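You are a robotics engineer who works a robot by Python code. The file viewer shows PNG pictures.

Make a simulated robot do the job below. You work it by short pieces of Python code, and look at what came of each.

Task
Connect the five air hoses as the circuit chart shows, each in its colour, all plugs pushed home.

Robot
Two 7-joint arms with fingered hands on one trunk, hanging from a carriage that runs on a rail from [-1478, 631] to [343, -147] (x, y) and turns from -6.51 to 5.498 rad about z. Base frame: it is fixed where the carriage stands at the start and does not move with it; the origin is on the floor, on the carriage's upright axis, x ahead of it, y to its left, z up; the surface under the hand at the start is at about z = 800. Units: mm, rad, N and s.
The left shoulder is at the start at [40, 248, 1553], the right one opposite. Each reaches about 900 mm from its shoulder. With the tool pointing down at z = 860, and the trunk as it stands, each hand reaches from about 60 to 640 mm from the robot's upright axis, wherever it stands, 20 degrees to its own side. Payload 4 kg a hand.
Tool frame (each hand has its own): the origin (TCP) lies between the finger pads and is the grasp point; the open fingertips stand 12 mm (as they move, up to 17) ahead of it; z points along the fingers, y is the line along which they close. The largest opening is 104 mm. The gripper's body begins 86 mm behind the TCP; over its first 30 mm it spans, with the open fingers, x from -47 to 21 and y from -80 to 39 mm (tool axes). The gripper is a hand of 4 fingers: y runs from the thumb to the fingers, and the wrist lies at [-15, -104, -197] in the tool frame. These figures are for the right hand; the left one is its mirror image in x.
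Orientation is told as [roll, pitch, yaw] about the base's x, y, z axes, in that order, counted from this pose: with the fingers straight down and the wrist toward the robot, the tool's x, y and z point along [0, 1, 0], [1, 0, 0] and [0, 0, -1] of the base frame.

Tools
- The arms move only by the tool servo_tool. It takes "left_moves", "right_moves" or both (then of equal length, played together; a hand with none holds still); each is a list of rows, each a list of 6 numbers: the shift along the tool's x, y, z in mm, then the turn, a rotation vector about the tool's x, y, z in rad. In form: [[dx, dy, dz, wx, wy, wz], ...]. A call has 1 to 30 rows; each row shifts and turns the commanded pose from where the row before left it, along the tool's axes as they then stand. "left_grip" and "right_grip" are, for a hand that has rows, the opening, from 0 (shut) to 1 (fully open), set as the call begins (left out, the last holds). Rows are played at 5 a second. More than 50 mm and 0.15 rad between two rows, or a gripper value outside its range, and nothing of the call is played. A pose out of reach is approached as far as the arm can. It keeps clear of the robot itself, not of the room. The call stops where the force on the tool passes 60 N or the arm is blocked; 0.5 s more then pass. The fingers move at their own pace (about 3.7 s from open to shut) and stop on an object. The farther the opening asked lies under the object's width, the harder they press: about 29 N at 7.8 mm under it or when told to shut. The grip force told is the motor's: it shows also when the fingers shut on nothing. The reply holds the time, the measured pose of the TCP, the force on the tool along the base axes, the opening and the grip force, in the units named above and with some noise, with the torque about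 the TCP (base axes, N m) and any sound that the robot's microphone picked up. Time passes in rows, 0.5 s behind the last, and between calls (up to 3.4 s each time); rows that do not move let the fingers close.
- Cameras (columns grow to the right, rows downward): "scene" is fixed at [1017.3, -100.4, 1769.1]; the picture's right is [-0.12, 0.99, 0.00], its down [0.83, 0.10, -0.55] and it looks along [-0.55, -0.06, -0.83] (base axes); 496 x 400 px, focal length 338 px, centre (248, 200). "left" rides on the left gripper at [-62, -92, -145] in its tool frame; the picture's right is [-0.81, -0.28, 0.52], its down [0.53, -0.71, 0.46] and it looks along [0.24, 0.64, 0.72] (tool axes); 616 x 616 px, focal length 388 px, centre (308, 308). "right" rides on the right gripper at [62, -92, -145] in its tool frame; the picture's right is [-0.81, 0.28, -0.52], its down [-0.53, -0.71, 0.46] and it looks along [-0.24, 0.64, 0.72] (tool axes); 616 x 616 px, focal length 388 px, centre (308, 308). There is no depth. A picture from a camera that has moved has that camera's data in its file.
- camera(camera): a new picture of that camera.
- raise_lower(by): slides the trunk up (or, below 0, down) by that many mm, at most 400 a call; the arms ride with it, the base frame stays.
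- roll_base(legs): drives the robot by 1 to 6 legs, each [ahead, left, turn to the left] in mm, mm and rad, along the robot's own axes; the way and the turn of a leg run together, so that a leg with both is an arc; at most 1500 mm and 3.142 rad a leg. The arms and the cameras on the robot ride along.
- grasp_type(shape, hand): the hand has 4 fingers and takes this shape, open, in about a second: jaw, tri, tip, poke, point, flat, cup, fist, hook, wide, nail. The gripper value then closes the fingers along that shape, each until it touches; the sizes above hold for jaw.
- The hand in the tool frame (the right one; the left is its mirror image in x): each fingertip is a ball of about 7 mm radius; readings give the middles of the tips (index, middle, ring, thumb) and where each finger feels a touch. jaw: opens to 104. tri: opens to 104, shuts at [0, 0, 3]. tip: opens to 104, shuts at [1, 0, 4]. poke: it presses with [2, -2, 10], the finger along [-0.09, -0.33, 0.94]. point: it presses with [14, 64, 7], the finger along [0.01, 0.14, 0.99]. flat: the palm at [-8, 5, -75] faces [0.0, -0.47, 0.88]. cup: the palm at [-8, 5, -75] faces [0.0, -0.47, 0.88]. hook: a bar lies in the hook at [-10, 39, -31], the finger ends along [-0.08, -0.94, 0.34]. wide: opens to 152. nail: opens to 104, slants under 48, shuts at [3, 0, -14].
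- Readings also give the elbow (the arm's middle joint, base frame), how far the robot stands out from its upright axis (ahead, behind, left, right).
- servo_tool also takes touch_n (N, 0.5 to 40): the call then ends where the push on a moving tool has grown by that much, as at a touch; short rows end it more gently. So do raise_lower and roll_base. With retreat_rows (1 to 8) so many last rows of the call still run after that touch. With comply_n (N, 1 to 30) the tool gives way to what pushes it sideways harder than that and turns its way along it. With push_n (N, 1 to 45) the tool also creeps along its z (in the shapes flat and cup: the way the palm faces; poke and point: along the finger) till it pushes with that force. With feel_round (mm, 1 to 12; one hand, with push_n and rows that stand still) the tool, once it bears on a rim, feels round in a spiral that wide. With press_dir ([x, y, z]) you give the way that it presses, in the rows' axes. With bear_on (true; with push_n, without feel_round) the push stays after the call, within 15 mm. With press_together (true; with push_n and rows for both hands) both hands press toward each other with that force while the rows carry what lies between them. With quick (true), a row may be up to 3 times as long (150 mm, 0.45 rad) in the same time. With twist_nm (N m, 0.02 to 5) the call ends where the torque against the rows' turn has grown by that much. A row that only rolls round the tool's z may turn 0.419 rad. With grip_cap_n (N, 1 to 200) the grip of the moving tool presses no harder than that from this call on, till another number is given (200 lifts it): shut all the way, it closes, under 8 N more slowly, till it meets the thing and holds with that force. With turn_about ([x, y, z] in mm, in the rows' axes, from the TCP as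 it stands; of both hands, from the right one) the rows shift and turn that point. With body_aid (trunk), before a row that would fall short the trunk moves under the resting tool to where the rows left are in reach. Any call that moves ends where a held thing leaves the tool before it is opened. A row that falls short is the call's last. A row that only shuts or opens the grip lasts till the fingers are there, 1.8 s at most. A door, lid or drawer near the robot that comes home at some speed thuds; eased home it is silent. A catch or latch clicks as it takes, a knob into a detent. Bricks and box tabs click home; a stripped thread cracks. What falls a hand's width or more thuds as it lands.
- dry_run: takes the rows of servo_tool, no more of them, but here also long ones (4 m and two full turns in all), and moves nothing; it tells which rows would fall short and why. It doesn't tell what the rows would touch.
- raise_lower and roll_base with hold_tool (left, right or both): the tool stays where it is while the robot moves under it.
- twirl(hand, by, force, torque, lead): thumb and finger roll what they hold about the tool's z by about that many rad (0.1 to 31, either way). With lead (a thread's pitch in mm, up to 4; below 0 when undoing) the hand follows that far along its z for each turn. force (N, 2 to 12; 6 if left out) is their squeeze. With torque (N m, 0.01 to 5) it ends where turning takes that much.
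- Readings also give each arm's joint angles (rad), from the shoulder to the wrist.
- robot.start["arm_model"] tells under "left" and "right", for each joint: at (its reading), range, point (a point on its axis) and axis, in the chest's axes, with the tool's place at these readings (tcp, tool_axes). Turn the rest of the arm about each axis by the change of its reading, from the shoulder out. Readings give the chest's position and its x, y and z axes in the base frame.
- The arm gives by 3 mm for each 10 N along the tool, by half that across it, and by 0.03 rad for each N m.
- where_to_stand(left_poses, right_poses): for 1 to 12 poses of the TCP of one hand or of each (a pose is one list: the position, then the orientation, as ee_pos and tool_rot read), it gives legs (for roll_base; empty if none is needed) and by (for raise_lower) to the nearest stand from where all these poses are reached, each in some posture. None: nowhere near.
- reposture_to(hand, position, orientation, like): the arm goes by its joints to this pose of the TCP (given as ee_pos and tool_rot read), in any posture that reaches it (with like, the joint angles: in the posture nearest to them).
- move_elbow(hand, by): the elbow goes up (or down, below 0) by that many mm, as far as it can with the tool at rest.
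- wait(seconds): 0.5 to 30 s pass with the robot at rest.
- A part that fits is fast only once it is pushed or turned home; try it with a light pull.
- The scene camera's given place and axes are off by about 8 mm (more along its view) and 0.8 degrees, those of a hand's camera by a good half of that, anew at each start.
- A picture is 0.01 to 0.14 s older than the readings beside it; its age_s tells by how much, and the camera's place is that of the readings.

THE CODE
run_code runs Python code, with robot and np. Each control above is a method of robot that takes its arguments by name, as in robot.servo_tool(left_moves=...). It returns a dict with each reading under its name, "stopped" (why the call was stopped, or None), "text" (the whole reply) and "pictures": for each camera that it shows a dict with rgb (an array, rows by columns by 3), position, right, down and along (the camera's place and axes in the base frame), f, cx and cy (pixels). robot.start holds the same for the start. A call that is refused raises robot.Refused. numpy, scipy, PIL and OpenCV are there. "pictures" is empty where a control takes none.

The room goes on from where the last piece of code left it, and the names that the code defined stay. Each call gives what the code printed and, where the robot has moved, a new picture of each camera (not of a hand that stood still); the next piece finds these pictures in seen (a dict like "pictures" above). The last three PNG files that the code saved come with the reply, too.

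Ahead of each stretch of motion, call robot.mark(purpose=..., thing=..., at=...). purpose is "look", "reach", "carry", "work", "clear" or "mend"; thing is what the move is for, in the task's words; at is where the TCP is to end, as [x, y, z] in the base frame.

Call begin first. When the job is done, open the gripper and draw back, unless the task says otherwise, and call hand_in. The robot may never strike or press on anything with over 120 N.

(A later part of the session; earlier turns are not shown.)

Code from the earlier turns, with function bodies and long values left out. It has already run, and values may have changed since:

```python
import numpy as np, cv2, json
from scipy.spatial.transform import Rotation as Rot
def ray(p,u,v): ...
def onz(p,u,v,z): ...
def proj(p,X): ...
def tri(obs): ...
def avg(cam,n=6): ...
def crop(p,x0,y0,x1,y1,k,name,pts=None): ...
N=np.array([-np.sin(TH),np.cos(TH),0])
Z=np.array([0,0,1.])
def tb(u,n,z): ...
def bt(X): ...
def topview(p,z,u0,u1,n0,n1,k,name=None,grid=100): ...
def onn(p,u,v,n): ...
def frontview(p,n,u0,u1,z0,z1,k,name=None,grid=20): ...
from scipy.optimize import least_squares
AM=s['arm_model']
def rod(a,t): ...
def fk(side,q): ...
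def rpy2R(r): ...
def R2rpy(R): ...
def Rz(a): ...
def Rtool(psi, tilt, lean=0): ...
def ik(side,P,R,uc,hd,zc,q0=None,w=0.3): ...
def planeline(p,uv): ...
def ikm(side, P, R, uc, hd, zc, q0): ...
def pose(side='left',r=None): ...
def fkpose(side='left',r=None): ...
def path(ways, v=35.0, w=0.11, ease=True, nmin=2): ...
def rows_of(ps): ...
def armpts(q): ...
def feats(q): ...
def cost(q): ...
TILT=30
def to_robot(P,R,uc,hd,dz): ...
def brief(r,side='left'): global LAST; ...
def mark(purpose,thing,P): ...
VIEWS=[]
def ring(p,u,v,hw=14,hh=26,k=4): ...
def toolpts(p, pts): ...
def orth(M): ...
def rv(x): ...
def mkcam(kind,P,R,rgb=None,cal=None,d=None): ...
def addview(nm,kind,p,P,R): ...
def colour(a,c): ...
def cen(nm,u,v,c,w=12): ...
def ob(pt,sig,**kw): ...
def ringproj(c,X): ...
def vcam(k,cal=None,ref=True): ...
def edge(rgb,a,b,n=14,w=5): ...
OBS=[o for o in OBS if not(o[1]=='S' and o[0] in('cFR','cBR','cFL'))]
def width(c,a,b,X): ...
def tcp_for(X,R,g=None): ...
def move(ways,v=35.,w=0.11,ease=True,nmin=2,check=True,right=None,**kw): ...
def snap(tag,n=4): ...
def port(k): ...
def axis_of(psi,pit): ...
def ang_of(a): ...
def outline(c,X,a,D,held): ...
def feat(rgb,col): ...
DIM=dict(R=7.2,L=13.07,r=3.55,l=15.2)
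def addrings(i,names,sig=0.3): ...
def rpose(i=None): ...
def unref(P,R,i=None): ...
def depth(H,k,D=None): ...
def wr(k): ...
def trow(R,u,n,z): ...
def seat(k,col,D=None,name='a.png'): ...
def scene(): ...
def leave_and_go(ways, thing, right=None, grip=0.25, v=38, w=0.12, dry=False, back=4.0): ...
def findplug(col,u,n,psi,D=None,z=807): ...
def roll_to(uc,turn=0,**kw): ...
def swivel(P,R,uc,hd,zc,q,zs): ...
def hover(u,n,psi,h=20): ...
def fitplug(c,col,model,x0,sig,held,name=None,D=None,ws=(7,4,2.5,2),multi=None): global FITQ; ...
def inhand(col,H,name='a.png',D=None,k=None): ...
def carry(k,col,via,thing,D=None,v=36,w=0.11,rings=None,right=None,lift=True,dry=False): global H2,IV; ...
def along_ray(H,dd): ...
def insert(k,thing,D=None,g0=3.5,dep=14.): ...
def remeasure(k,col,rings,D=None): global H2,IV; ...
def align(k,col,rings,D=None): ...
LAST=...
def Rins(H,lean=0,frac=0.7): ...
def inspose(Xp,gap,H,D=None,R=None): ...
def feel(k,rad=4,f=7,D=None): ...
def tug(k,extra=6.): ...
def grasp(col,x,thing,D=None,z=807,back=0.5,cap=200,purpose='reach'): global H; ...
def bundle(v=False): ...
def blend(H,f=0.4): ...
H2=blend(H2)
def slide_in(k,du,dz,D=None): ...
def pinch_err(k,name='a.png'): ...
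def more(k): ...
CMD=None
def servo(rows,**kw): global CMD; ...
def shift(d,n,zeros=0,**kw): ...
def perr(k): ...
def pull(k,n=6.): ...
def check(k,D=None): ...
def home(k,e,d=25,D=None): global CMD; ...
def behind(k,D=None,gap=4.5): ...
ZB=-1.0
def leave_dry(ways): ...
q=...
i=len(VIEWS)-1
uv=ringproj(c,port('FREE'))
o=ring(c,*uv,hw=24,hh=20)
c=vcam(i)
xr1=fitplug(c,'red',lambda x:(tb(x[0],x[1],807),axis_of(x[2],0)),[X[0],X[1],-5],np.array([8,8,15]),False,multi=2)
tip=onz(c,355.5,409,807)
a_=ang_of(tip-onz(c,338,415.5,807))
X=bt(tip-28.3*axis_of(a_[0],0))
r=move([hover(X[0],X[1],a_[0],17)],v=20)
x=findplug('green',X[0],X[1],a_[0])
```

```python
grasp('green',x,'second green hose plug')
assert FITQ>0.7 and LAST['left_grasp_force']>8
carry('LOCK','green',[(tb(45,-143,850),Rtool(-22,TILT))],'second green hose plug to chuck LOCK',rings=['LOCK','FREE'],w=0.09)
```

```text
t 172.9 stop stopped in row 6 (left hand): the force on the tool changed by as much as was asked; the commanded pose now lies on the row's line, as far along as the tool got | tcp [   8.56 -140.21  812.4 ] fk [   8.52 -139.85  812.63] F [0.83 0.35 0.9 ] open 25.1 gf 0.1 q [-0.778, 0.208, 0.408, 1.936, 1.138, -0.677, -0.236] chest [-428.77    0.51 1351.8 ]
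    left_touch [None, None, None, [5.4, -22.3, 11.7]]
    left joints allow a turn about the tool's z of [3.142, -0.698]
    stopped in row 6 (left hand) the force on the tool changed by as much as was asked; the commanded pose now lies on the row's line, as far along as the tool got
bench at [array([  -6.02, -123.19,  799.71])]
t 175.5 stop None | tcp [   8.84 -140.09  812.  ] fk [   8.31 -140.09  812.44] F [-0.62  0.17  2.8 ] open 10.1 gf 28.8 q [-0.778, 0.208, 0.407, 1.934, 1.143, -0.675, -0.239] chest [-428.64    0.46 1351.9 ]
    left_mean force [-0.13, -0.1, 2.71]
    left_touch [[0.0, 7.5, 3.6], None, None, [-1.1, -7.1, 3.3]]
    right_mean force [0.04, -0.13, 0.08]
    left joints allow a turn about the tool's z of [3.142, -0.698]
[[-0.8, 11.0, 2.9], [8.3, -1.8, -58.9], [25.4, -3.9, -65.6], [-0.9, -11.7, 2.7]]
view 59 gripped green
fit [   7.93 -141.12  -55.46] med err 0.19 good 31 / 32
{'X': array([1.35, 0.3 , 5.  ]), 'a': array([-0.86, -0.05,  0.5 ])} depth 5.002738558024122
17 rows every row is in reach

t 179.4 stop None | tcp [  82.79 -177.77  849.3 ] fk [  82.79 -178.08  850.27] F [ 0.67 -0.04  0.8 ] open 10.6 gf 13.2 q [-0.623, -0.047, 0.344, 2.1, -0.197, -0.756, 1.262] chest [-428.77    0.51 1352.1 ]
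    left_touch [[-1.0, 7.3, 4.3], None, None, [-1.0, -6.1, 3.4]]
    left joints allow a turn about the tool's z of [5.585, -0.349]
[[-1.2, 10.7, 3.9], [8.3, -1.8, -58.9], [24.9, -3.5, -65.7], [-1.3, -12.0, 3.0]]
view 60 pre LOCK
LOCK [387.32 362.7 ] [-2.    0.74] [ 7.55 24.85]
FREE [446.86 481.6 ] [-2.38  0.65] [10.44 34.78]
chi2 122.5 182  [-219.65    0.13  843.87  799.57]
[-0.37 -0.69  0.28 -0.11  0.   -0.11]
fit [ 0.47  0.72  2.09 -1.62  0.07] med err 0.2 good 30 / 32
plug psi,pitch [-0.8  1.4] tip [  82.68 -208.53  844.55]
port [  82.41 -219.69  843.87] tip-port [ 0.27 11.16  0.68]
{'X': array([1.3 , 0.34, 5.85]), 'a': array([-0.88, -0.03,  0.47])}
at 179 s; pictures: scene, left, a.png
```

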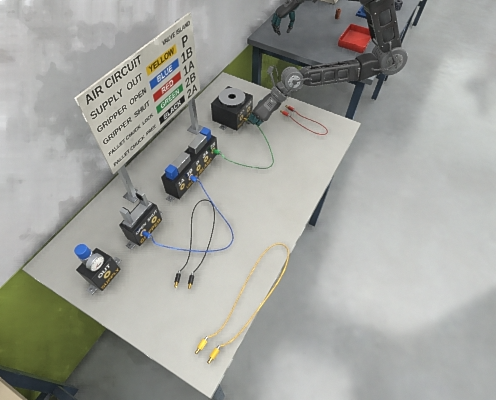

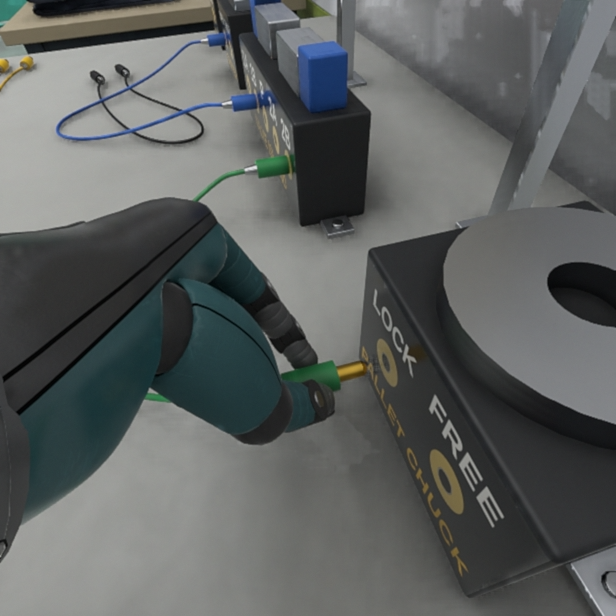

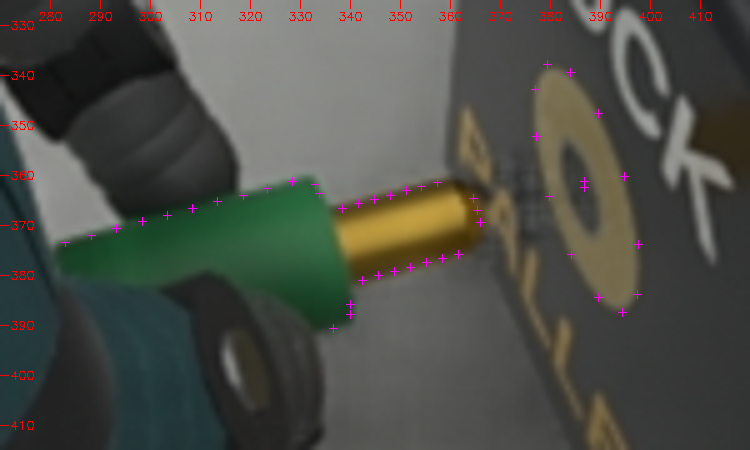

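```python
H2=blend(H2)
d=insert('LOCK','second green hose plug into chuck LOCK',dep=16)
if d[1]<-9:
    mark('work','second green hose plug home in chuck LOCK',port('LOCK')+tb(0,34,3));e=behind('LOCK')
```

```text
t 181.8 stop stopped in row 10 (left hand): the force on the tool changed by as much as was asked; the commanded pose now lies on the row's line, as far along as the tool got | tcp [  81.82 -196.13  848.7 ] fk [  80.71 -195.26  848.05] F [1.09 2.53 1.2 ] open 9.8 gf 26.5 q [-0.625, 0.152, 0.208, 2.077, -0.3, -0.853, 1.536] chest [-428.61    0.9  1352.4 ]
    left_touch [[-1.1, 6.9, 3.8], None, None, [-1.6, -6.0, 2.7]]
    left joints allow a turn about the tool's z of [5.585, -1.396]
    stopped in row 10 (left hand) the force on the tool changed by as much as was asked; the commanded pose now lies on the row's line, as far along as the tool got
depth [-0.56 -7.1  -0.47]
view 61 in LOCK
at 182 s; pictures: scene, left, a.png
```

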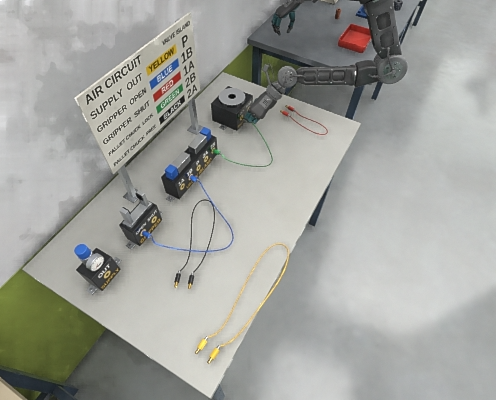

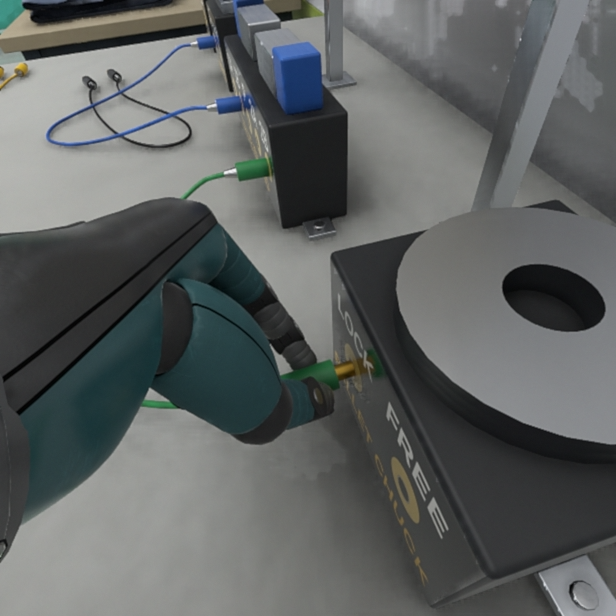

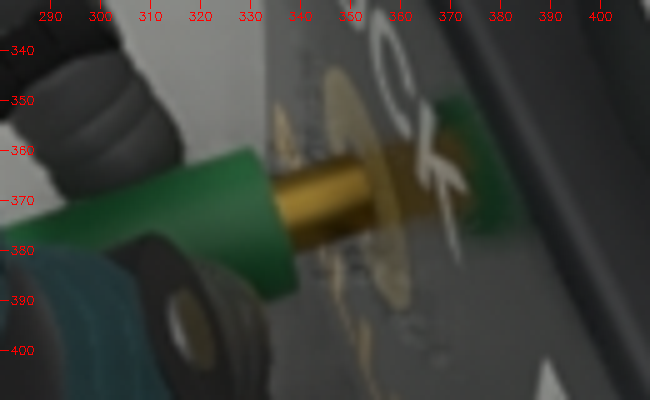

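```python
def finish(k,thing,pushon=True):
    global e
    if pushon:
        d=depth(H2,k);F=bt(LAST['left_contact_force'])
        r=shift(tb(0.4*F[0],-(11+d[1])-5,0.3*F[2]),4,touch_n=8);d=depth(H2,k);print('depth',d)
        assert d[1]<-9.5
    mark('work',thing,port(k)+tb(0,34,3))
    e=behind(k)
    assert abs(e[0])<5 and abs(e[2])<6 and 35<e[1]<47
    r=home(k,e)
    if 'snap' in str(r.get('heard')):
        mark('work',thing,port(k)+tb(0,19,3));check(k)
finish('LOCK','second green hose plug home in chuck LOCK')
```

```text
t 183.4 stop stopped in row 4 (left hand): the force on the tool changed by as much as was asked; the commanded pose now lies on the row's line, as far along as the tool got | tcp [  82.45 -199.88  849.7 ] fk [  81.79 -199.31  849.52] F [-0.51  4.24  2.5 ] open 9.7 gf 28.8 q [-0.62, 0.209, 0.176, 2.075, -0.311, -0.887, 1.595] chest [-428.69    1.09 1352.4 ]
    left_touch [[0.1, 6.9, 4.3], None, None, [0.4, -7.4, 4.3]]
    left joints allow a turn about the tool's z of [5.585, -1.92]
    stopped in row 4 (left hand) the force on the tool changed by as much as was asked; the commanded pose now lies on the row's line, as far along as the tool got
depth [  0.17 -10.81   0.29]
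t 187.1 stop None | tcp [  82.2  -178.67  844.8 ] fk [  82.01 -179.63  844.63] F [-0.07  0.41  0.2 ] open 20.8 gf 0.1 q [-0.7, 0.216, 0.216, 2.077, -0.265, -0.77, 1.611] chest [-428.82    0.38 1352.4 ]
    left joints allow a turn about the tool's z of [5.585, -1.92]
view 62 behind LOCK
pinch - port [-0.59 38.47 -1.8 ]
t 191.3 stop None | tcp [  88.08 -183.55  838.6 ] fk [  85.56 -182.52  837.42] F [ 5.01 29.   -1.9 ] open 0.1 gf 29.4 q [-0.648, 0.204, 0.201, 2.049, -0.284, -0.813, 1.593] chest [-427.96    4.99 1351.6 ]
    left_mean force [16.46, 24.94, -2.13]
    left_touch [[-3.5, -0.9, -2.4], None, None, None]
    right_mean force [-0.14, 0.05, 0.01]
    left joints allow a turn about the tool's z of [5.585, -1.92]
F [ 5.34 29.4  -2.13] M at hole (Nmm) [ -4.  -3. -13.] tips [-2.8, -2.2, 2.2] [7.1, 4.0, -1.9]
view 63 home LOCK
at 191 s; pictures: scene, right, left, a.png, b.png
```

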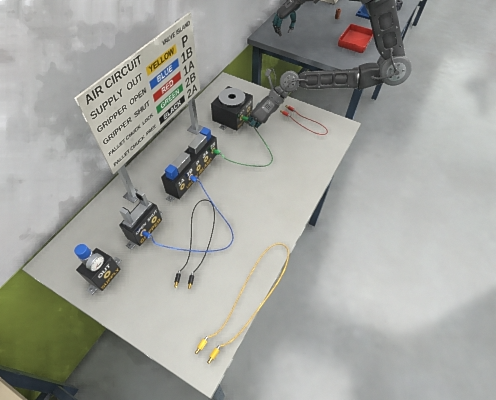

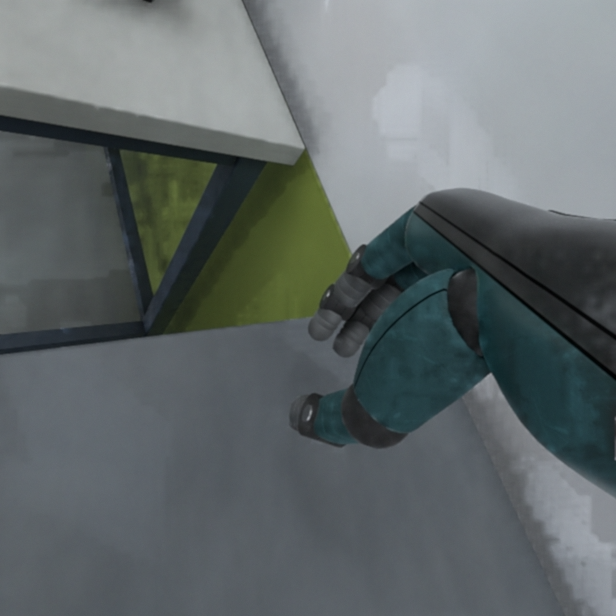

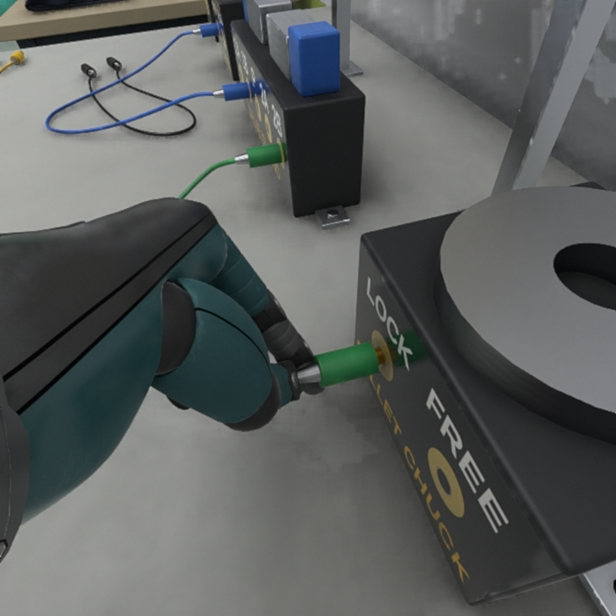

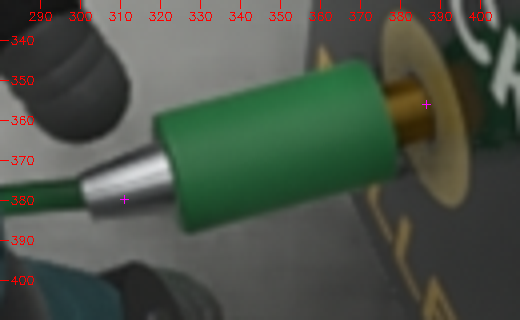

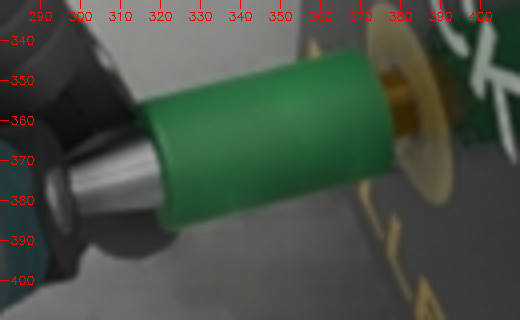

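```python
def more(k,dv,thing):
    r=shift(tb(*dv),3,2);wr(k)
    c=snap('home '+k);crop(c,280,330,410,410,4,'b.png')
    if 'snap' in str(r.get('heard')):
        mark('work',thing,port(k)+tb(0,19,3));check(k)
more('LOCK',(1.2,-6,0.5),'second green hose plug home in chuck LOCK')
```

```text
t 192.4 stop None | tcp [  86.95 -188.28  837.2 ] fk [  86.38 -188.26  836.66] F [ 3.4  29.72 -4.6 ] open 0.1 gf 29.1 q [-0.63, 0.218, 0.19, 2.039, -0.283, -0.827, 1.602] chest [-428.39    5.24 1351.4 ]
    left_mean force [15.75, 25.56, -4.49]
    left_touch [[-3.8, -1.2, -1.1], None, None, None]
    right_mean force [-0.01, -0.12, 0.27]
    left joints allow a turn about the tool's z of [5.585, -1.92]
    heard snap
F [ 4.44 29.69 -4.49] M at hole (Nmm) [-36.   4.   3.] tips [-2.8, -2.2, 2.2] [7.1, 4.0, -1.9]
view 64 home LOCK
t 194.8 stop None | tcp [  82.77 -201.16  846.1 ] fk [  82.23 -202.27  845.49] F [ 0.67 -0.04  0.  ] open 22.5 gf 0.1 q [-0.635, 0.209, 0.192, 2.058, -0.278, -0.812, 1.595] chest [-428.85   -0.83 1351.6 ]
    left joints allow a turn about the tool's z of [5.585, -1.92]
pinch - port [-0.02 15.99 -0.51]
t 197.9 stop None | tcp [  82.44 -200.64  846.1 ] fk [  81.73 -200.2   846.08] F [-2.65 -7.55 -0.6 ] open 7.5 gf 29.0 q [-0.642, 0.209, 0.195, 2.058, -0.272, -0.799, 1.595] chest [-428.32    0.48 1352.8 ]
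    left_mean force [-4.23, -5.21, -0.14]
    left_touch [[-2.5, 7.8, 2.5], None, None, [-1.2, -5.2, 2.1]]
    right_mean force [0.06, 0.33, 0.08]
    left joints allow a turn about the tool's z of [5.585, -1.92]
F [-1.84 -6.45 -0.14] M at hole (Nmm) [ 2. -8. 64.] tips [-0.8, 11.3, 3.6] [0.5, -10.9, 3.6]
view 65 pull LOCK
at 198 s; pictures: scene, right, left, b.png, a.png
```

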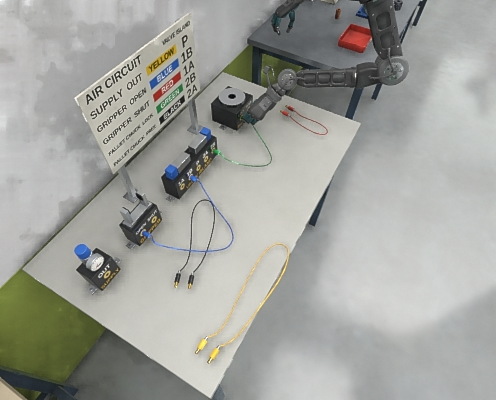

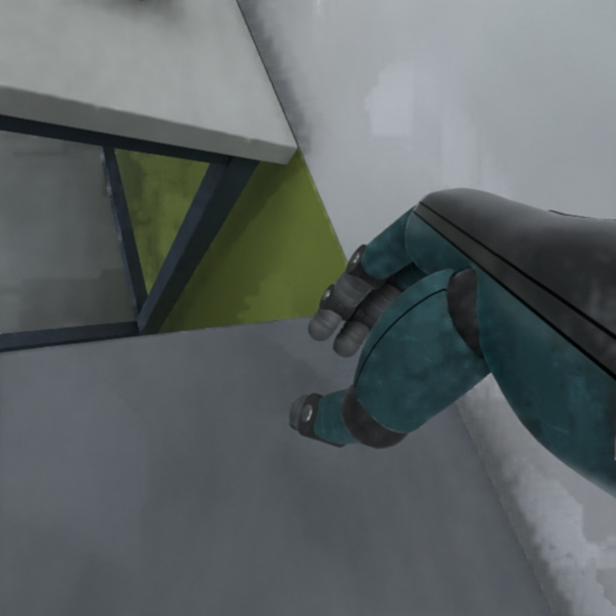

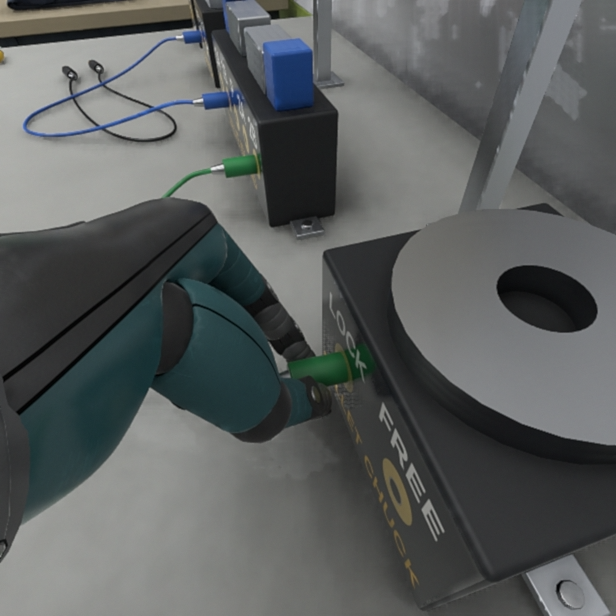

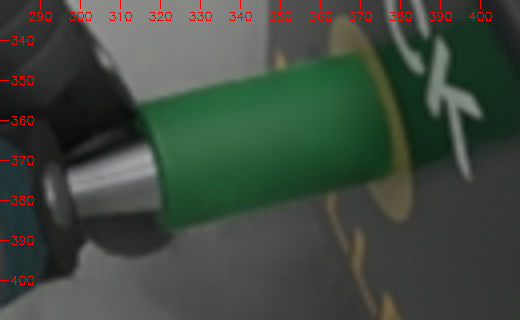

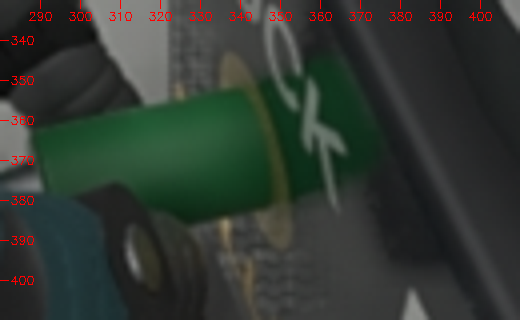

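```python
def tractrix(pts,p2,L):
    p2=np.array(p2,float);out=[]
    for a,b in zip(pts[:-1],pts[1:]):
        for t in np.linspace(0,1,30):
            p=np.array(a)*(1-t)+np.array(b)*t;d=np.linalg.norm(p-p2)
            if d>L: dirn=(p-p2)/d;p2=p-dirn*L
        out.append(p2.round().tolist())
    return out,np.degrees(np.arctan2(-dirn[0],dirn[1]))
print(tractrix([(-65,-70),(50,120),(170,185),(320,185),(470,185),(620,130),(655,40),(632,-100),(632,-184)],(-106,-64),380))
cs=scene();topview(cs,805,-190,950,-260,220,1.2,'c.png',50)
for uc in(-130,-170):
  for k,(u,n,z,psi) in dict(r2=(280,80,812,-115),r2b=(280,80,812,-90),SHUT=(632,-195,847,0),A1=(479,-195,847,0),via=(470,160,870,0),via2=(655,20,870,0)).items():
        q,e_,el,m=ikm('left',tb(u,n,z),Rtool(psi,30),uc,-1.63,1351,[-.7,.3,.3,2,0.5,-.8,0.5]);print(uc,k,q,round(e_),el.round(),round(m,2))
```

```text
([[-106.0, -64.0], [-106.0, -64.0], [-12.0, 0.0], [113.0, 56.0], [243.0, 85.0], [278.0, 84.0], [296.0, 77.0], [334.0, 52.0]], np.float64(-128.30456290073377))
-130 r2 [-0.83  0.27  0.69  1.7   1.42 -1.62 -1.39] 0 [ 145.  280. 1126.] 0.32
-130 r2b [-0.8   0.03  0.88  1.73  1.41 -1.54 -1.23] 0 [  76.  264. 1112.] 0.35
-130 SHUT [-0.28  0.57  0.41  1.44  0.37 -0.64  1.14] 0 [ 277.  153. 1088.] 0.87
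-130 A1 [-0.54  0.36  0.33  1.89 -0.01 -0.76  1.46] 0 [ 190.  210. 1079.] 0.61
-130 via [-0.75 -0.16  1.24  1.83  1.27 -0.82 -0.14] 0 [  22.  240. 1107.] 0.24
-130 via2 [-0.52  0.4   0.96  1.46  0.96 -0.71  0.33] 0 [ 213.  218. 1091.] 0.63
-170 r2 [-0.8   0.39  0.68  1.59  1.5  -1.6  -1.41] 0 [ 146.  276. 1131.] 0.35
-170 r2b [-0.76  0.15  0.89  1.63  1.45 -1.54 -1.23] 0 [  74.  263. 1108.] 0.39
-170 SHUT [-0.2   0.67  0.36  1.28  0.48 -0.59  1.08] 0 [ 267.  137. 1102.] 0.95
-170 A1 [-0.48  0.4   0.37  1.79  0.09 -0.74  1.37] 0 [ 169.  196. 1076.] 0.67
-170 via [-0.69 -0.06  1.27  1.73  1.23 -0.86 -0.12] 0 [  20.  237. 1093.] 0.34
-170 via2 [-0.42  0.49  0.97  1.3   1.   -0.73  0.23] 0 [ 209.  196. 1093.] 0.73
at 198 s; pictures: c.png
```

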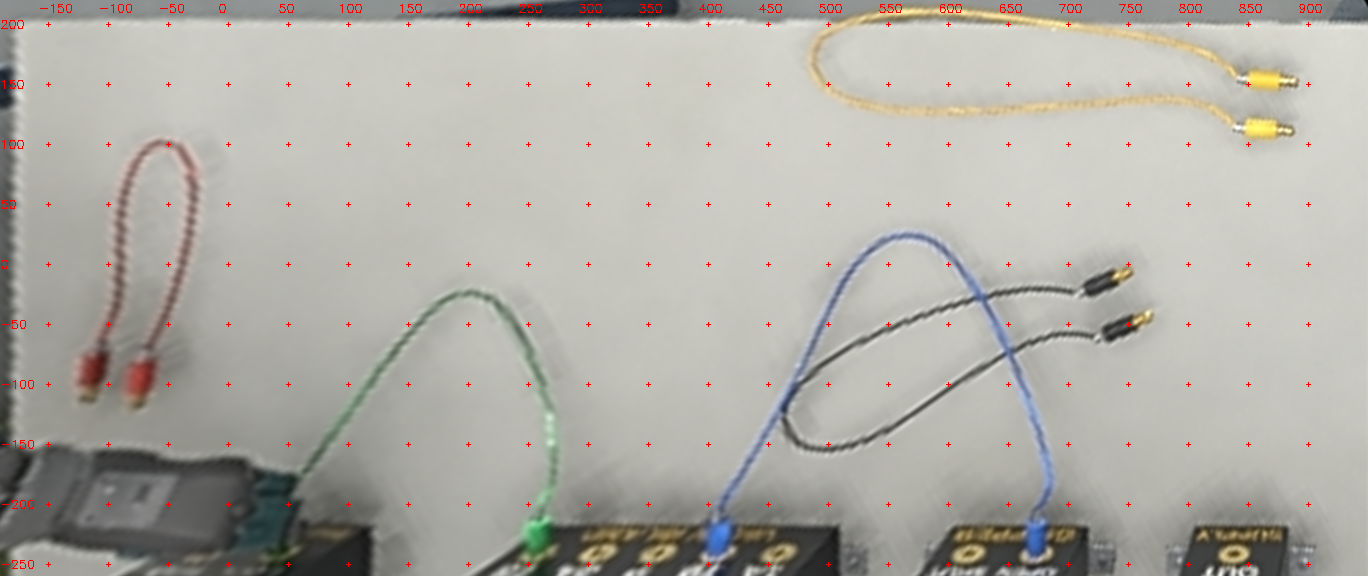

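```python
def track(ways,uc,q,hd=-1.63,zc=1351,step=1,q2=0.5):
    rg=np.array(AM['left']['range']);C=tb(uc,0,zc);Rc=Rz(hd);q=np.array(q,float);out=[]
    for P_,R_ in path(ways,v=36)[::step]:
        Pl=Rc.T@(P_-C);Rl=Rc.T@R_;qp=q.copy()
        def f(q):
            p,Rr,_=fk('left',q);return np.r_[p-Pl,200*Rot.from_matrix(Rr@Rl.T).as_rotvec(),1.0*(q-qp),0.5*(q[1]-q2)]
        o=least_squares(f,np.clip(q,rg[:,0]+1e-3,rg[:,1]-1e-3),bounds=(rg[:,0],rg[:,1]),max_nfev=25);q=o.x
        out.append((np.abs(q-qp).max(),np.min(np.minimum(q-rg[:,0],rg[:,1]-q)),abs(q[5]),np.linalg.norm(o.fun[:6])))
    out=np.array(out[1:]);print('max step %.2f  min margin %.2f  min|q6| %.2f err %.1f'%(out[:,0].max(),out[:,1].min(),out[:,2].min(),out[:,3].max()),q);return q
qr=track([pose(),hover(0,-130,-5,70),hover(*xr1,0)],-429,LAST['left_joint angles'])
for psi in(0,20,40):
  for u1,n1 in[(200,70),(260,70)]:
    print(psi,u1,n1,tractrix([(-65,-70),(u1,n1+23),(u1+300,n1+23),(640,20),(632,-184)],(-106,-64),380))
    q=track([hover(*xr1,0),hover(*xr1,30),(tb(80,-30,865),Rtool(psi/2,30)),(tb(u1,n1,880),Rtool(psi,30))],-429,qr)
    q=track([(tb(u1+300,n1,880),Rtool(psi,30)),(tb(635,-10,885),Rtool(psi/2,30)),(tb(632,-150,852),Rtool(0,30)),(tb(632,-200,850),Rtool(0,30))],-129,q)
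```

```text
max step 0.12  min margin 0.05  min|q6| 0.51 err 0.0 [-1.08  0.13  0.01  2.15 -0.79 -0.51  1.99]
0 200 70 ([[-106.0, -64.0], [129.0, 10.0], [260.0, 23.0], [303.0, 6.0]], np.float64(-119.95978166325435))
max step 0.25  min margin 0.00  min|q6| 0.34 err 0.0 [-1.15  0.26  0.76  1.93  0.86 -0.34  0.8 ]
max step 0.12  min margin 0.01  min|q6| 0.35 err 0.0 [-0.24  0.52  0.45  1.45  0.36 -0.67  1.07]
0 260 70 ([[-89.0, -57.0], [187.0, 22.0], [260.0, 27.0], [305.0, 9.0]], np.float64(-120.59934051057398))
max step 0.23  min margin 0.00  min|q6| 0.30 err 0.0 [-1.15  0.46  0.76  1.77  0.98 -0.3   0.83]
max step 0.11  min margin 0.02  min|q6| 0.31 err 0.0 [-0.25  0.53  0.44  1.45  0.36 -0.67  1.08]
20 200 70 ([[-106.0, -64.0], [129.0, 10.0], [260.0, 23.0], [303.0, 6.0]], np.float64(-119.95978166325435))
max step 0.11  min margin 0.00  min|q6| 0.55 err 0.0 [-1.15  0.25  0.67  2.05  0.04 -0.55  1.8 ]
max step 0.13  min margin 0.00  min|q6| 0.46 err 0.0 [-0.37  0.81  0.2   1.45  0.33 -0.58  1.52]
20 260 70 ([[-89.0, -57.0], [187.0, 22.0], [260.0, 27.0], [305.0, 9.0]], np.float64(-120.59934051057398))
max step 0.11  min margin 0.00  min|q6| 0.53 err 0.0 [-1.15  0.45  0.69  1.9   0.12 -0.53  1.88]
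max step 0.13  min margin 0.00  min|q6| 0.45 err 0.0 [-0.37  0.83  0.18  1.45  0.32 -0.57  1.56]
40 200 70 ([[-106.0, -64.0], [129.0, 10.0], [260.0, 23.0], [303.0, 6.0]], np.float64(-119.95978166325435))
max step 0.09  min margin 0.00  min|q6| 0.56 err 0.0 [-1.15  0.38  0.55  2.11 -0.19 -0.95  2.34]
max step 0.14  min margin 0.00  min|q6| 0.48 err 0.0 [-0.39  0.92  0.1   1.45  0.3  -0.54  1.71]
40 260 70 ([[-89.0, -57.0], [187.0, 22.0], [260.0, 27.0], [305.0, 9.0]], np.float64(-120.59934051057398))
max step 0.09  min margin 0.01  min|q6| 0.56 err 0.0 [-1.1   0.51  0.61  1.97 -0.06 -0.91  2.3 ]
max step 0.13  min margin 0.05  min|q6| 0.48 err 0.0 [-0.39  0.91  0.11  1.45  0.3  -0.55  1.69]
at 198 s; pictures: none, as the robot has not moved
```

```python
r=leave_and_go([hover(0,-130,-5,70),hover(xr1[0]+6,xr1[1]-3,xr1[2],42),hover(*xr1,17)],'red hose plug',grip=0.23);print(bt(r['left_elbow']))
x=findplug('red',*xr1)
```

```text
14 rows every row is in reach

t 201.1 stop None | tcp [-68.7  -90.68 829.1 ] fk [-67.55 -89.7  827.84] F [0.05 0.13 0.3 ] open 26.0 gf 0.1 q [-1.115, 0.209, -0.023, 2.204, -0.815, -0.59, 2.059] chest [-427.87    1.22 1352.3 ]
    left joints allow a turn about the tool's z of [0.524, -1.222]
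[-210.2   326.36 1184.9 ]
view 66 over red
fit [-69.63 -92.74  -8.28] med err 0.18 good 32 / 32
at 201 s; pictures: scene, left, a.png
```

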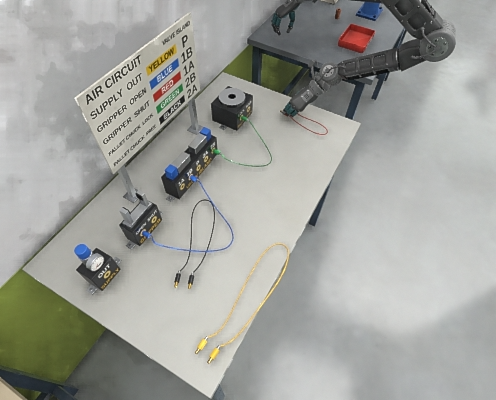

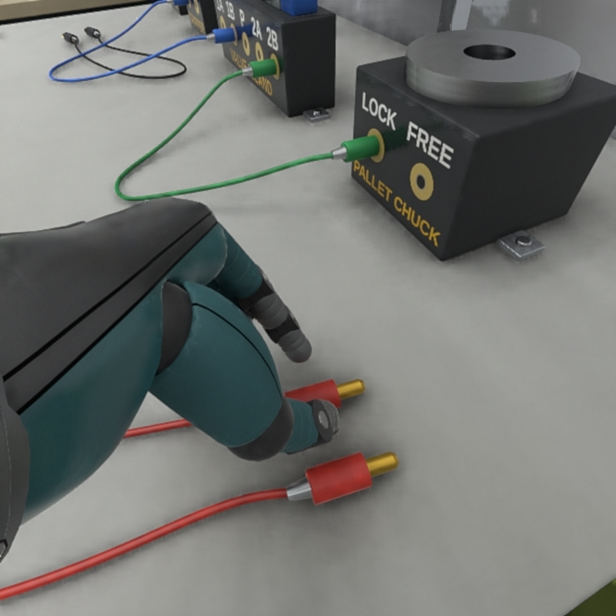

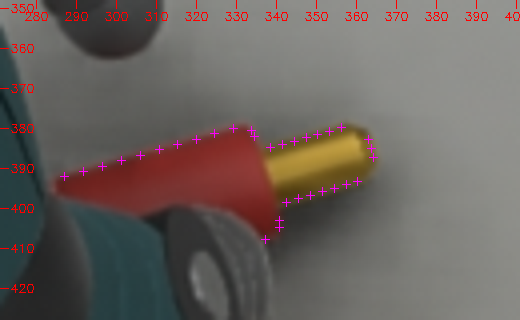

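```python
grasp('red',x,'red hose plug')
assert FITQ>0.7 and LAST['left_grasp_force']>8
def lift_to(ways,thing,at,v=33,w=0.1,right=None,dry=False):
    P,R=pose();P1=P+Z*14
    a=dict(left_moves=[trow(R,0,0,d) for d in(3,5,8)]+rows_of(path([(P1,R)]+ways,v,w)))
    if right is not None: a['right_moves']=rows_of(path([pose('right')]+right,nmin=len(a['left_moves'])))
    d=robot.dry_run(**a);print(len(a['left_moves']),'rows',d['text'].split('left fingertips')[0])
    if dry: return
    if 'every row is in reach' not in d['text']: raise RuntimeError('reach')
    mark('carry',thing,at)
    r=robot.servo_tool(**a);brief(r);print(bt(r['left_elbow']));return r
P,R=pose()
r=lift_to([(P+tb(20,0,35),R),(tb(110,-35,868),Rtool(18,30)),(tb(260,70,880),Rtool(35,30))],'red hose plug to gripper SHUT',port('SHUT')+tb(0,40,6))
```

```text
t 203.0 stop stopped in row 7 (left hand): the force on the tool changed by as much as was asked; the commanded pose now lies on the row's line, as far along as the tool got | tcp [-67.05 -90.73 812.2 ] fk [-66.01 -90.27 811.01] F [ 0.59  0.14 -0.5 ] open 22.0 gf 8.5 q [-1.084, 0.199, -0.017, 2.145, -0.82, -0.548, 2.068] chest [-427.74    1.17 1352.1 ]
    left_touch [[-0.2, 6.9, 2.1], None, None, [-0.4, -7.1, 2.7]]
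    left joints allow a turn about the tool's z of [5.061, -1.222]
    stopped in row 7 (left hand) the force on the tool changed by as much as was asked; the commanded pose now lies on the row's line, as far along as the tool got
bench at [array([-60.45, -93.04, 810.39]), array([-74.36, -91.28, 810.17])]
t 204.8 stop None | tcp [-65.49 -90.83 812.3 ] fk [-65.27 -89.82 811.77] F [ 1.04 -0.64  3.1 ] open 12.9 gf 28.7 q [-1.086, 0.215, -0.023, 2.143, -0.833, -0.555, 2.093] chest [-427.47    0.52 1353.2 ]
    left_mean force [-0.14, -0.89, 3.67]
    left_touch [[-0.7, 7.4, 3.1], None, None, [-0.2, -6.4, 3.0]]
    right_mean force [0.12, 0.07, 0.12]
    left joints allow a turn about the tool's z of [0.349, -1.396]
[[-0.9, 10.3, 3.6], [8.3, -2.2, -59.0], [25.2, -5.5, -65.4], [-1.7, -11.6, 2.0]]
view 67 gripped red
fit [-66.31 -93.11 -11.18] med err 0.14 good 32 / 32
{'X': array([ 0.61, -0.39,  5.79]), 'a': array([-0.86, -0.04,  0.5 ])} depth 5.318141641178735
17 rows every row is in reach

t 208.6 stop None | tcp [257.73  71.49 879.6 ] fk [258.17  70.99 879.58] F [ 0.49 -0.12 -0.3 ] open 15.2 gf 13.0 q [-0.906, 0.234, 0.737, 1.963, 0.012, -0.805, 1.81] chest [-427.64    0.67 1352.9 ]
    left_touch [[0.1, 6.5, 3.7], None, None, [-0.3, -8.5, 3.0]]
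    left joints allow a turn about the tool's z of [5.76, -2.269]
[-171.58  297.3  1143.1 ]
at 209 s; pictures: scene, left, a.png
```

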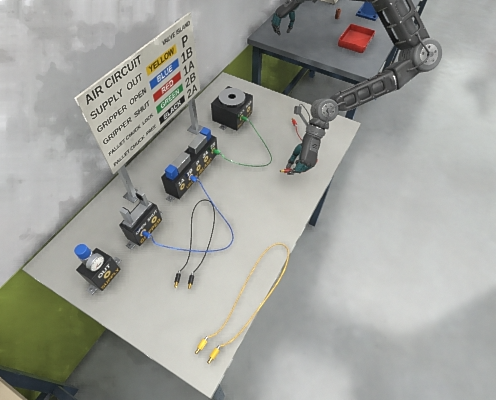

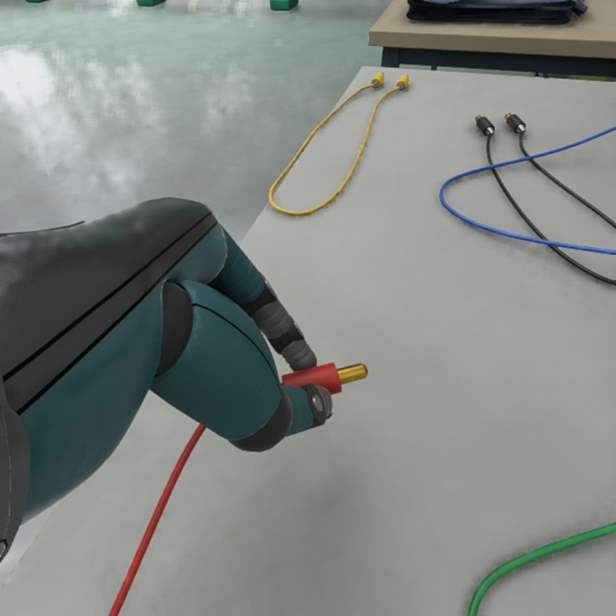

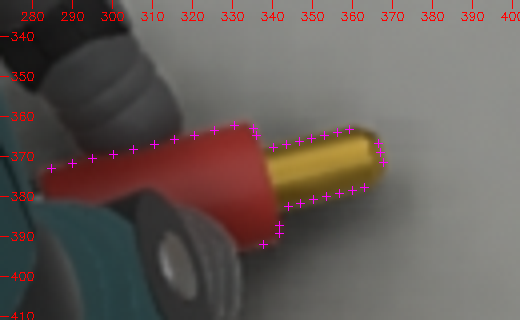

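```python
r=roll_to(-130)
assert not r['stopped'] and r['left_grasp_force']>5
carry('SHUT','red',[(tb(632,-15,885),Rtool(17,30)),(tb(634,-110,862),None)],'red hose plug to gripper SHUT',rings=['SHUT','OUT'],lift=False,v=33,w=0.1)
cs=scene();topview(cs,805,0,900,-260,220,1.4,'c.png',50)
```

```text
t 211.1 stop None | tcp [555.22  70.03 879.8 ] fk [554.51  69.1  878.59] F [ 0.13 -0.05 -0.2 ] open 15.1 gf 13.0 q [-0.906, 0.232, 0.737, 1.965, 0.009, -0.806, 1.812] chest [-130.81   -1.29 1351.8 ]
    left_touch [[0.3, 6.9, 4.3], None, None, [0.0, -7.5, 5.2]]
right [-168.58 -312.54  909.2 ] [-490.64   11.71 1091.1 ] [-120.2, 51.9, -1.628]
12 rows every row is in reach

t 213.9 stop None | tcp [ 633.47 -178.83  849.9 ] fk [ 634.98 -178.95  851.41] F [ 0.91  0.17 -0.2 ] open 13.1 gf 12.4 q [-0.415, 0.768, 0.281, 1.466, 0.349, -0.578, 1.452] chest [-128.98   -0.73 1352.8 ]
    left_touch [[-1.4, 5.8, 4.1], None, None, [0.3, -6.5, 5.0]]
    left joints allow a turn about the tool's z of [1.92, -2.269]
[[-2.1, 10.0, 3.3], [9.1, -2.4, -59.3], [25.2, -4.1, -65.0], [-0.9, -12.0, 1.1]]
view 68 pre SHUT
SHUT [388.56 367.57] [0.99 2.23] [ 7.71 25.13]
chi2 124.8 184  [-219.65    0.1   843.86  799.57]
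[ 0.62 -0.19  0.34 -0.09  0.01  0.16]
fit [ 0.34  0.81  2.71 -3.44 -0.28] med err 0.17 good 32 / 32
plug psi,pitch [-2.7  2.3] tip [ 632.17 -209.65  845.24]
port [ 631.52 -219.62  843.86] tip-port [0.65 9.97 1.37]
{'X': array([ 0.73, -0.66,  6.66]), 'a': array([-0.89, -0.06,  0.46])}
at 214 s; pictures: scene, right, left, a.png, c.png
```

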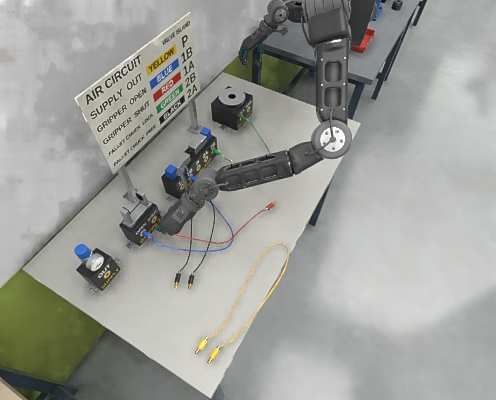

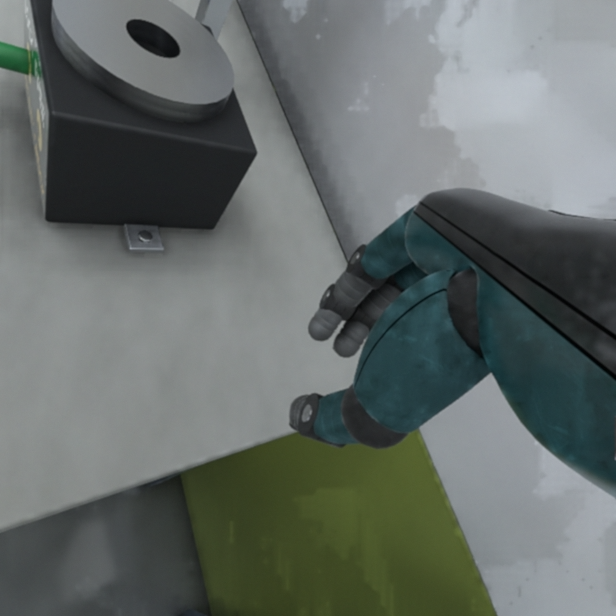

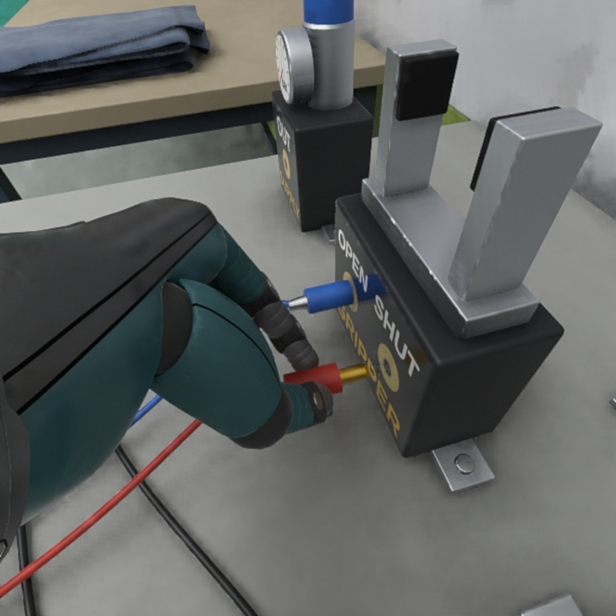

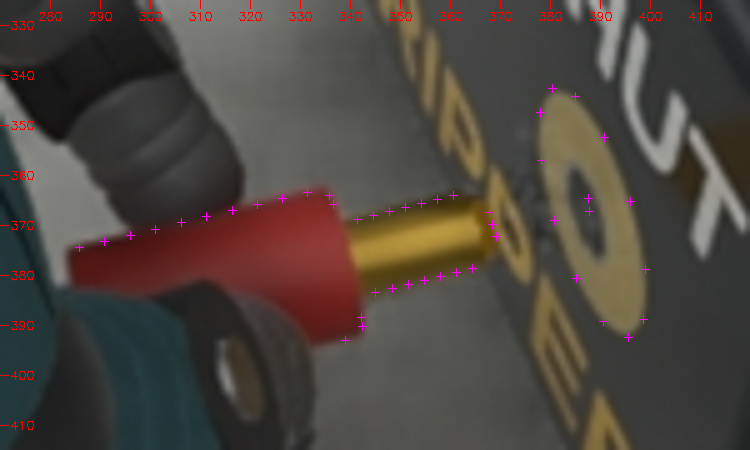

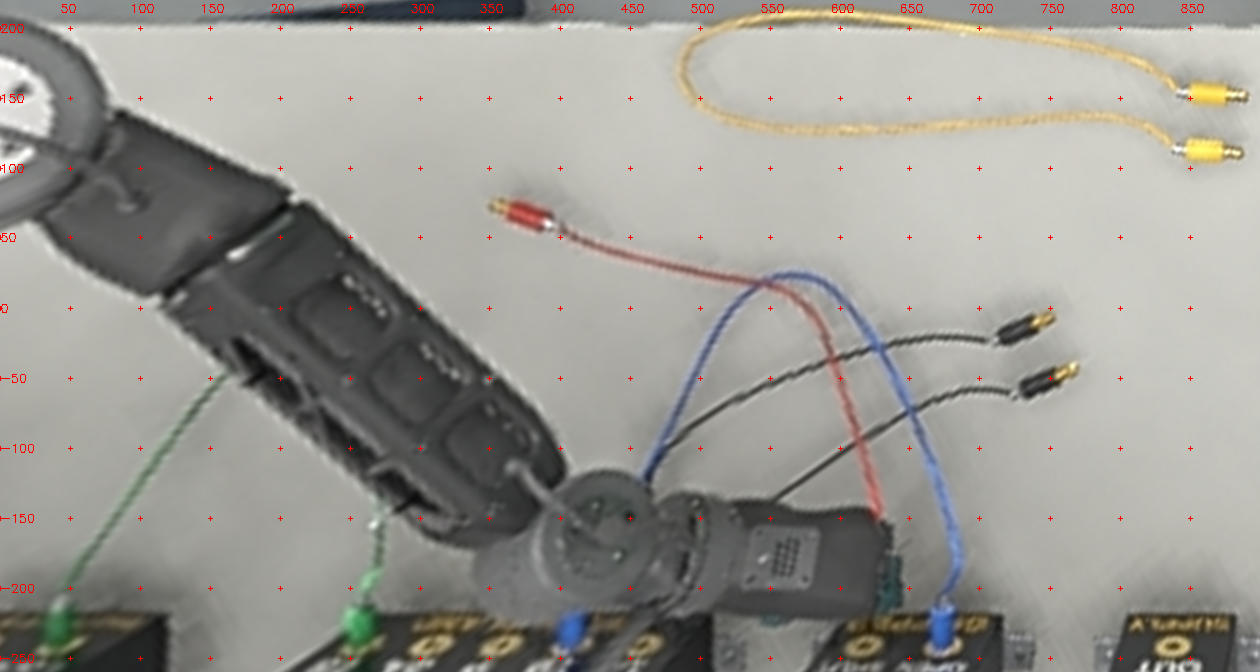

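```python
def insert(k,thing,D=None,g0=3.5,dep=17.):
    w1=unref(*inspose(port(k),g0,H2,D));w2=unref(*inspose(port(k),-dep,H2,D))
    mark('work',thing,w2[0]+N*6.5)
    r=move([w1,w2],v=3.5,w=0.04,touch_n=8)
    d=depth(H2,k,D);print('depth',d)
    c=snap('in '+k);crop(c,280,330,410,410,5,'c.png',[proj(c,port(k))]);return d
_home=home
def home(k,e,d=31,D=None):
    global CMD
    D=D or DIM;P,R=pose();CMD=P.copy();dn=max(0,e[1]-12.5-2*D['L'])
    if max(abs(e[0]),abs(e[2]-ZB),dn/2)>2.5:
        shift(tb(-e[0],-dn,ZB-e[2]),2);P,R=pose();e=perr(k);dn=max(0,e[1]-13-2*D['L'])
    rows=[trow(R,-e[0]*0.8,-dn,(ZB-e[2])*0.9)]+[[0.]*6]*5+[trow(R,-1.0/8,-(d+e[1]-dn-12-2*D['L'])/8,0)]*8+[[0.]*6]*2
    r=servo(rows,left_grip=0.0,grip_cap_n=200,touch_n=40);wr(k)
    c=snap('home '+k);crop(c,280,330,410,410,4,'b.png');return r
H2=blend(H2)
d=insert('SHUT','red hose plug into gripper SHUT')
if d[1]<-6: finish('SHUT','red hose plug home in gripper SHUT',pushon=d[1]>-9.5)
```

```text
t 216.0 stop stopped in row 8 (left hand): the force on the tool changed by as much as was asked; the commanded pose now lies on the row's line, as far along as the tool got | tcp [ 629.56 -193.34  848.9 ] fk [ 631.25 -193.87  850.53] F [ 1.09 -0.51  0.  ] open 9.8 gf 25.8 q [-0.353, 0.744, 0.257, 1.468, 0.295, -0.651, 1.463] chest [-129.02   -0.63 1352.8 ]
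    left joints allow a turn about the tool's z of [1.92, -2.269]
    stopped in row 8 (left hand) the force on the tool changed by as much as was asked; the commanded pose now lies on the row's line, as far along as the tool got
depth [-2.37 -4.42 -0.49]
view 69 in SHUT
at 216 s; pictures: scene, left, c.png
```

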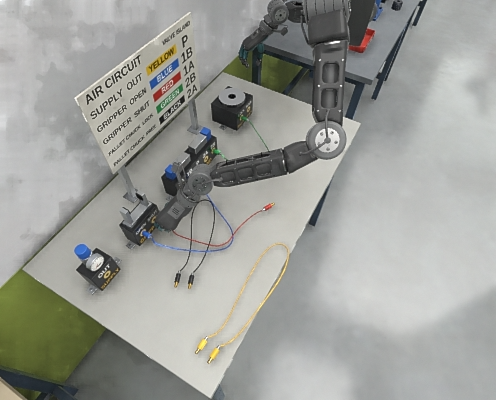

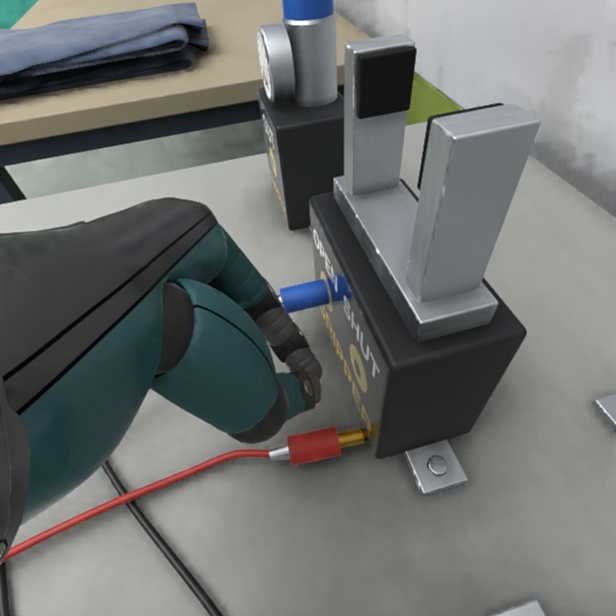

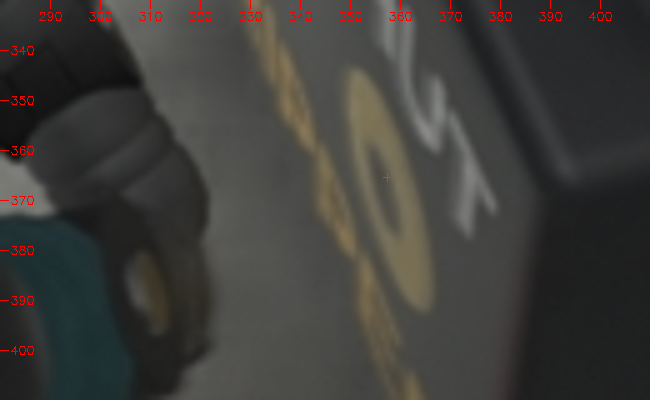

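```python
c=snap('red dropped');X=bt(onz(c,315,446,807));print(X)
xr=fitplug(c,'red',lambda x:(tb(x[0],x[1],807),axis_of(x[2],0)),[X[0],X[1],-5],np.array([8,8,15]),False,'b.png',multi=2,ws=(10,7,4,2.5,2))
assert FITQ>0.7
w=hover(*xr,17);mark('mend','red hose plug',w[0]-Z*15)
r=move([w],v=6,left_grip=0.23,nmin=7)
x=findplug('red',*xr);print(r['left_fingertips'])
```

```text
view 70 red dropped
[ 613.74 -191.08  807.  ]
fit [ 614.28 -190.63   -4.94] med err 0.38 good 39 / 45
t 218.2 stop None | tcp [ 615.16 -187.63  827.1 ] fk [ 615.68 -189.55  827.72] F [-0.33  0.51  0.1 ] open 26.4 gf 0.1 q [-0.398, 0.791, 0.195, 1.414, 0.429, -0.478, 1.367] chest [-128.75   -0.52 1352.8 ]
    left joints allow a turn about the tool's z of [1.571, -2.269]
view 71 over red
fit [ 615.18 -188.62   -3.7 ] med err 0.13 good 32 / 32
[[-0.7, 20.7, 3.9], [8.7, -3.9, -47.6], [25.3, -6.6, -55.0], [-0.2, -20.3, 2.7]]
at 218 s; pictures: scene, left, b.png, a.png
```

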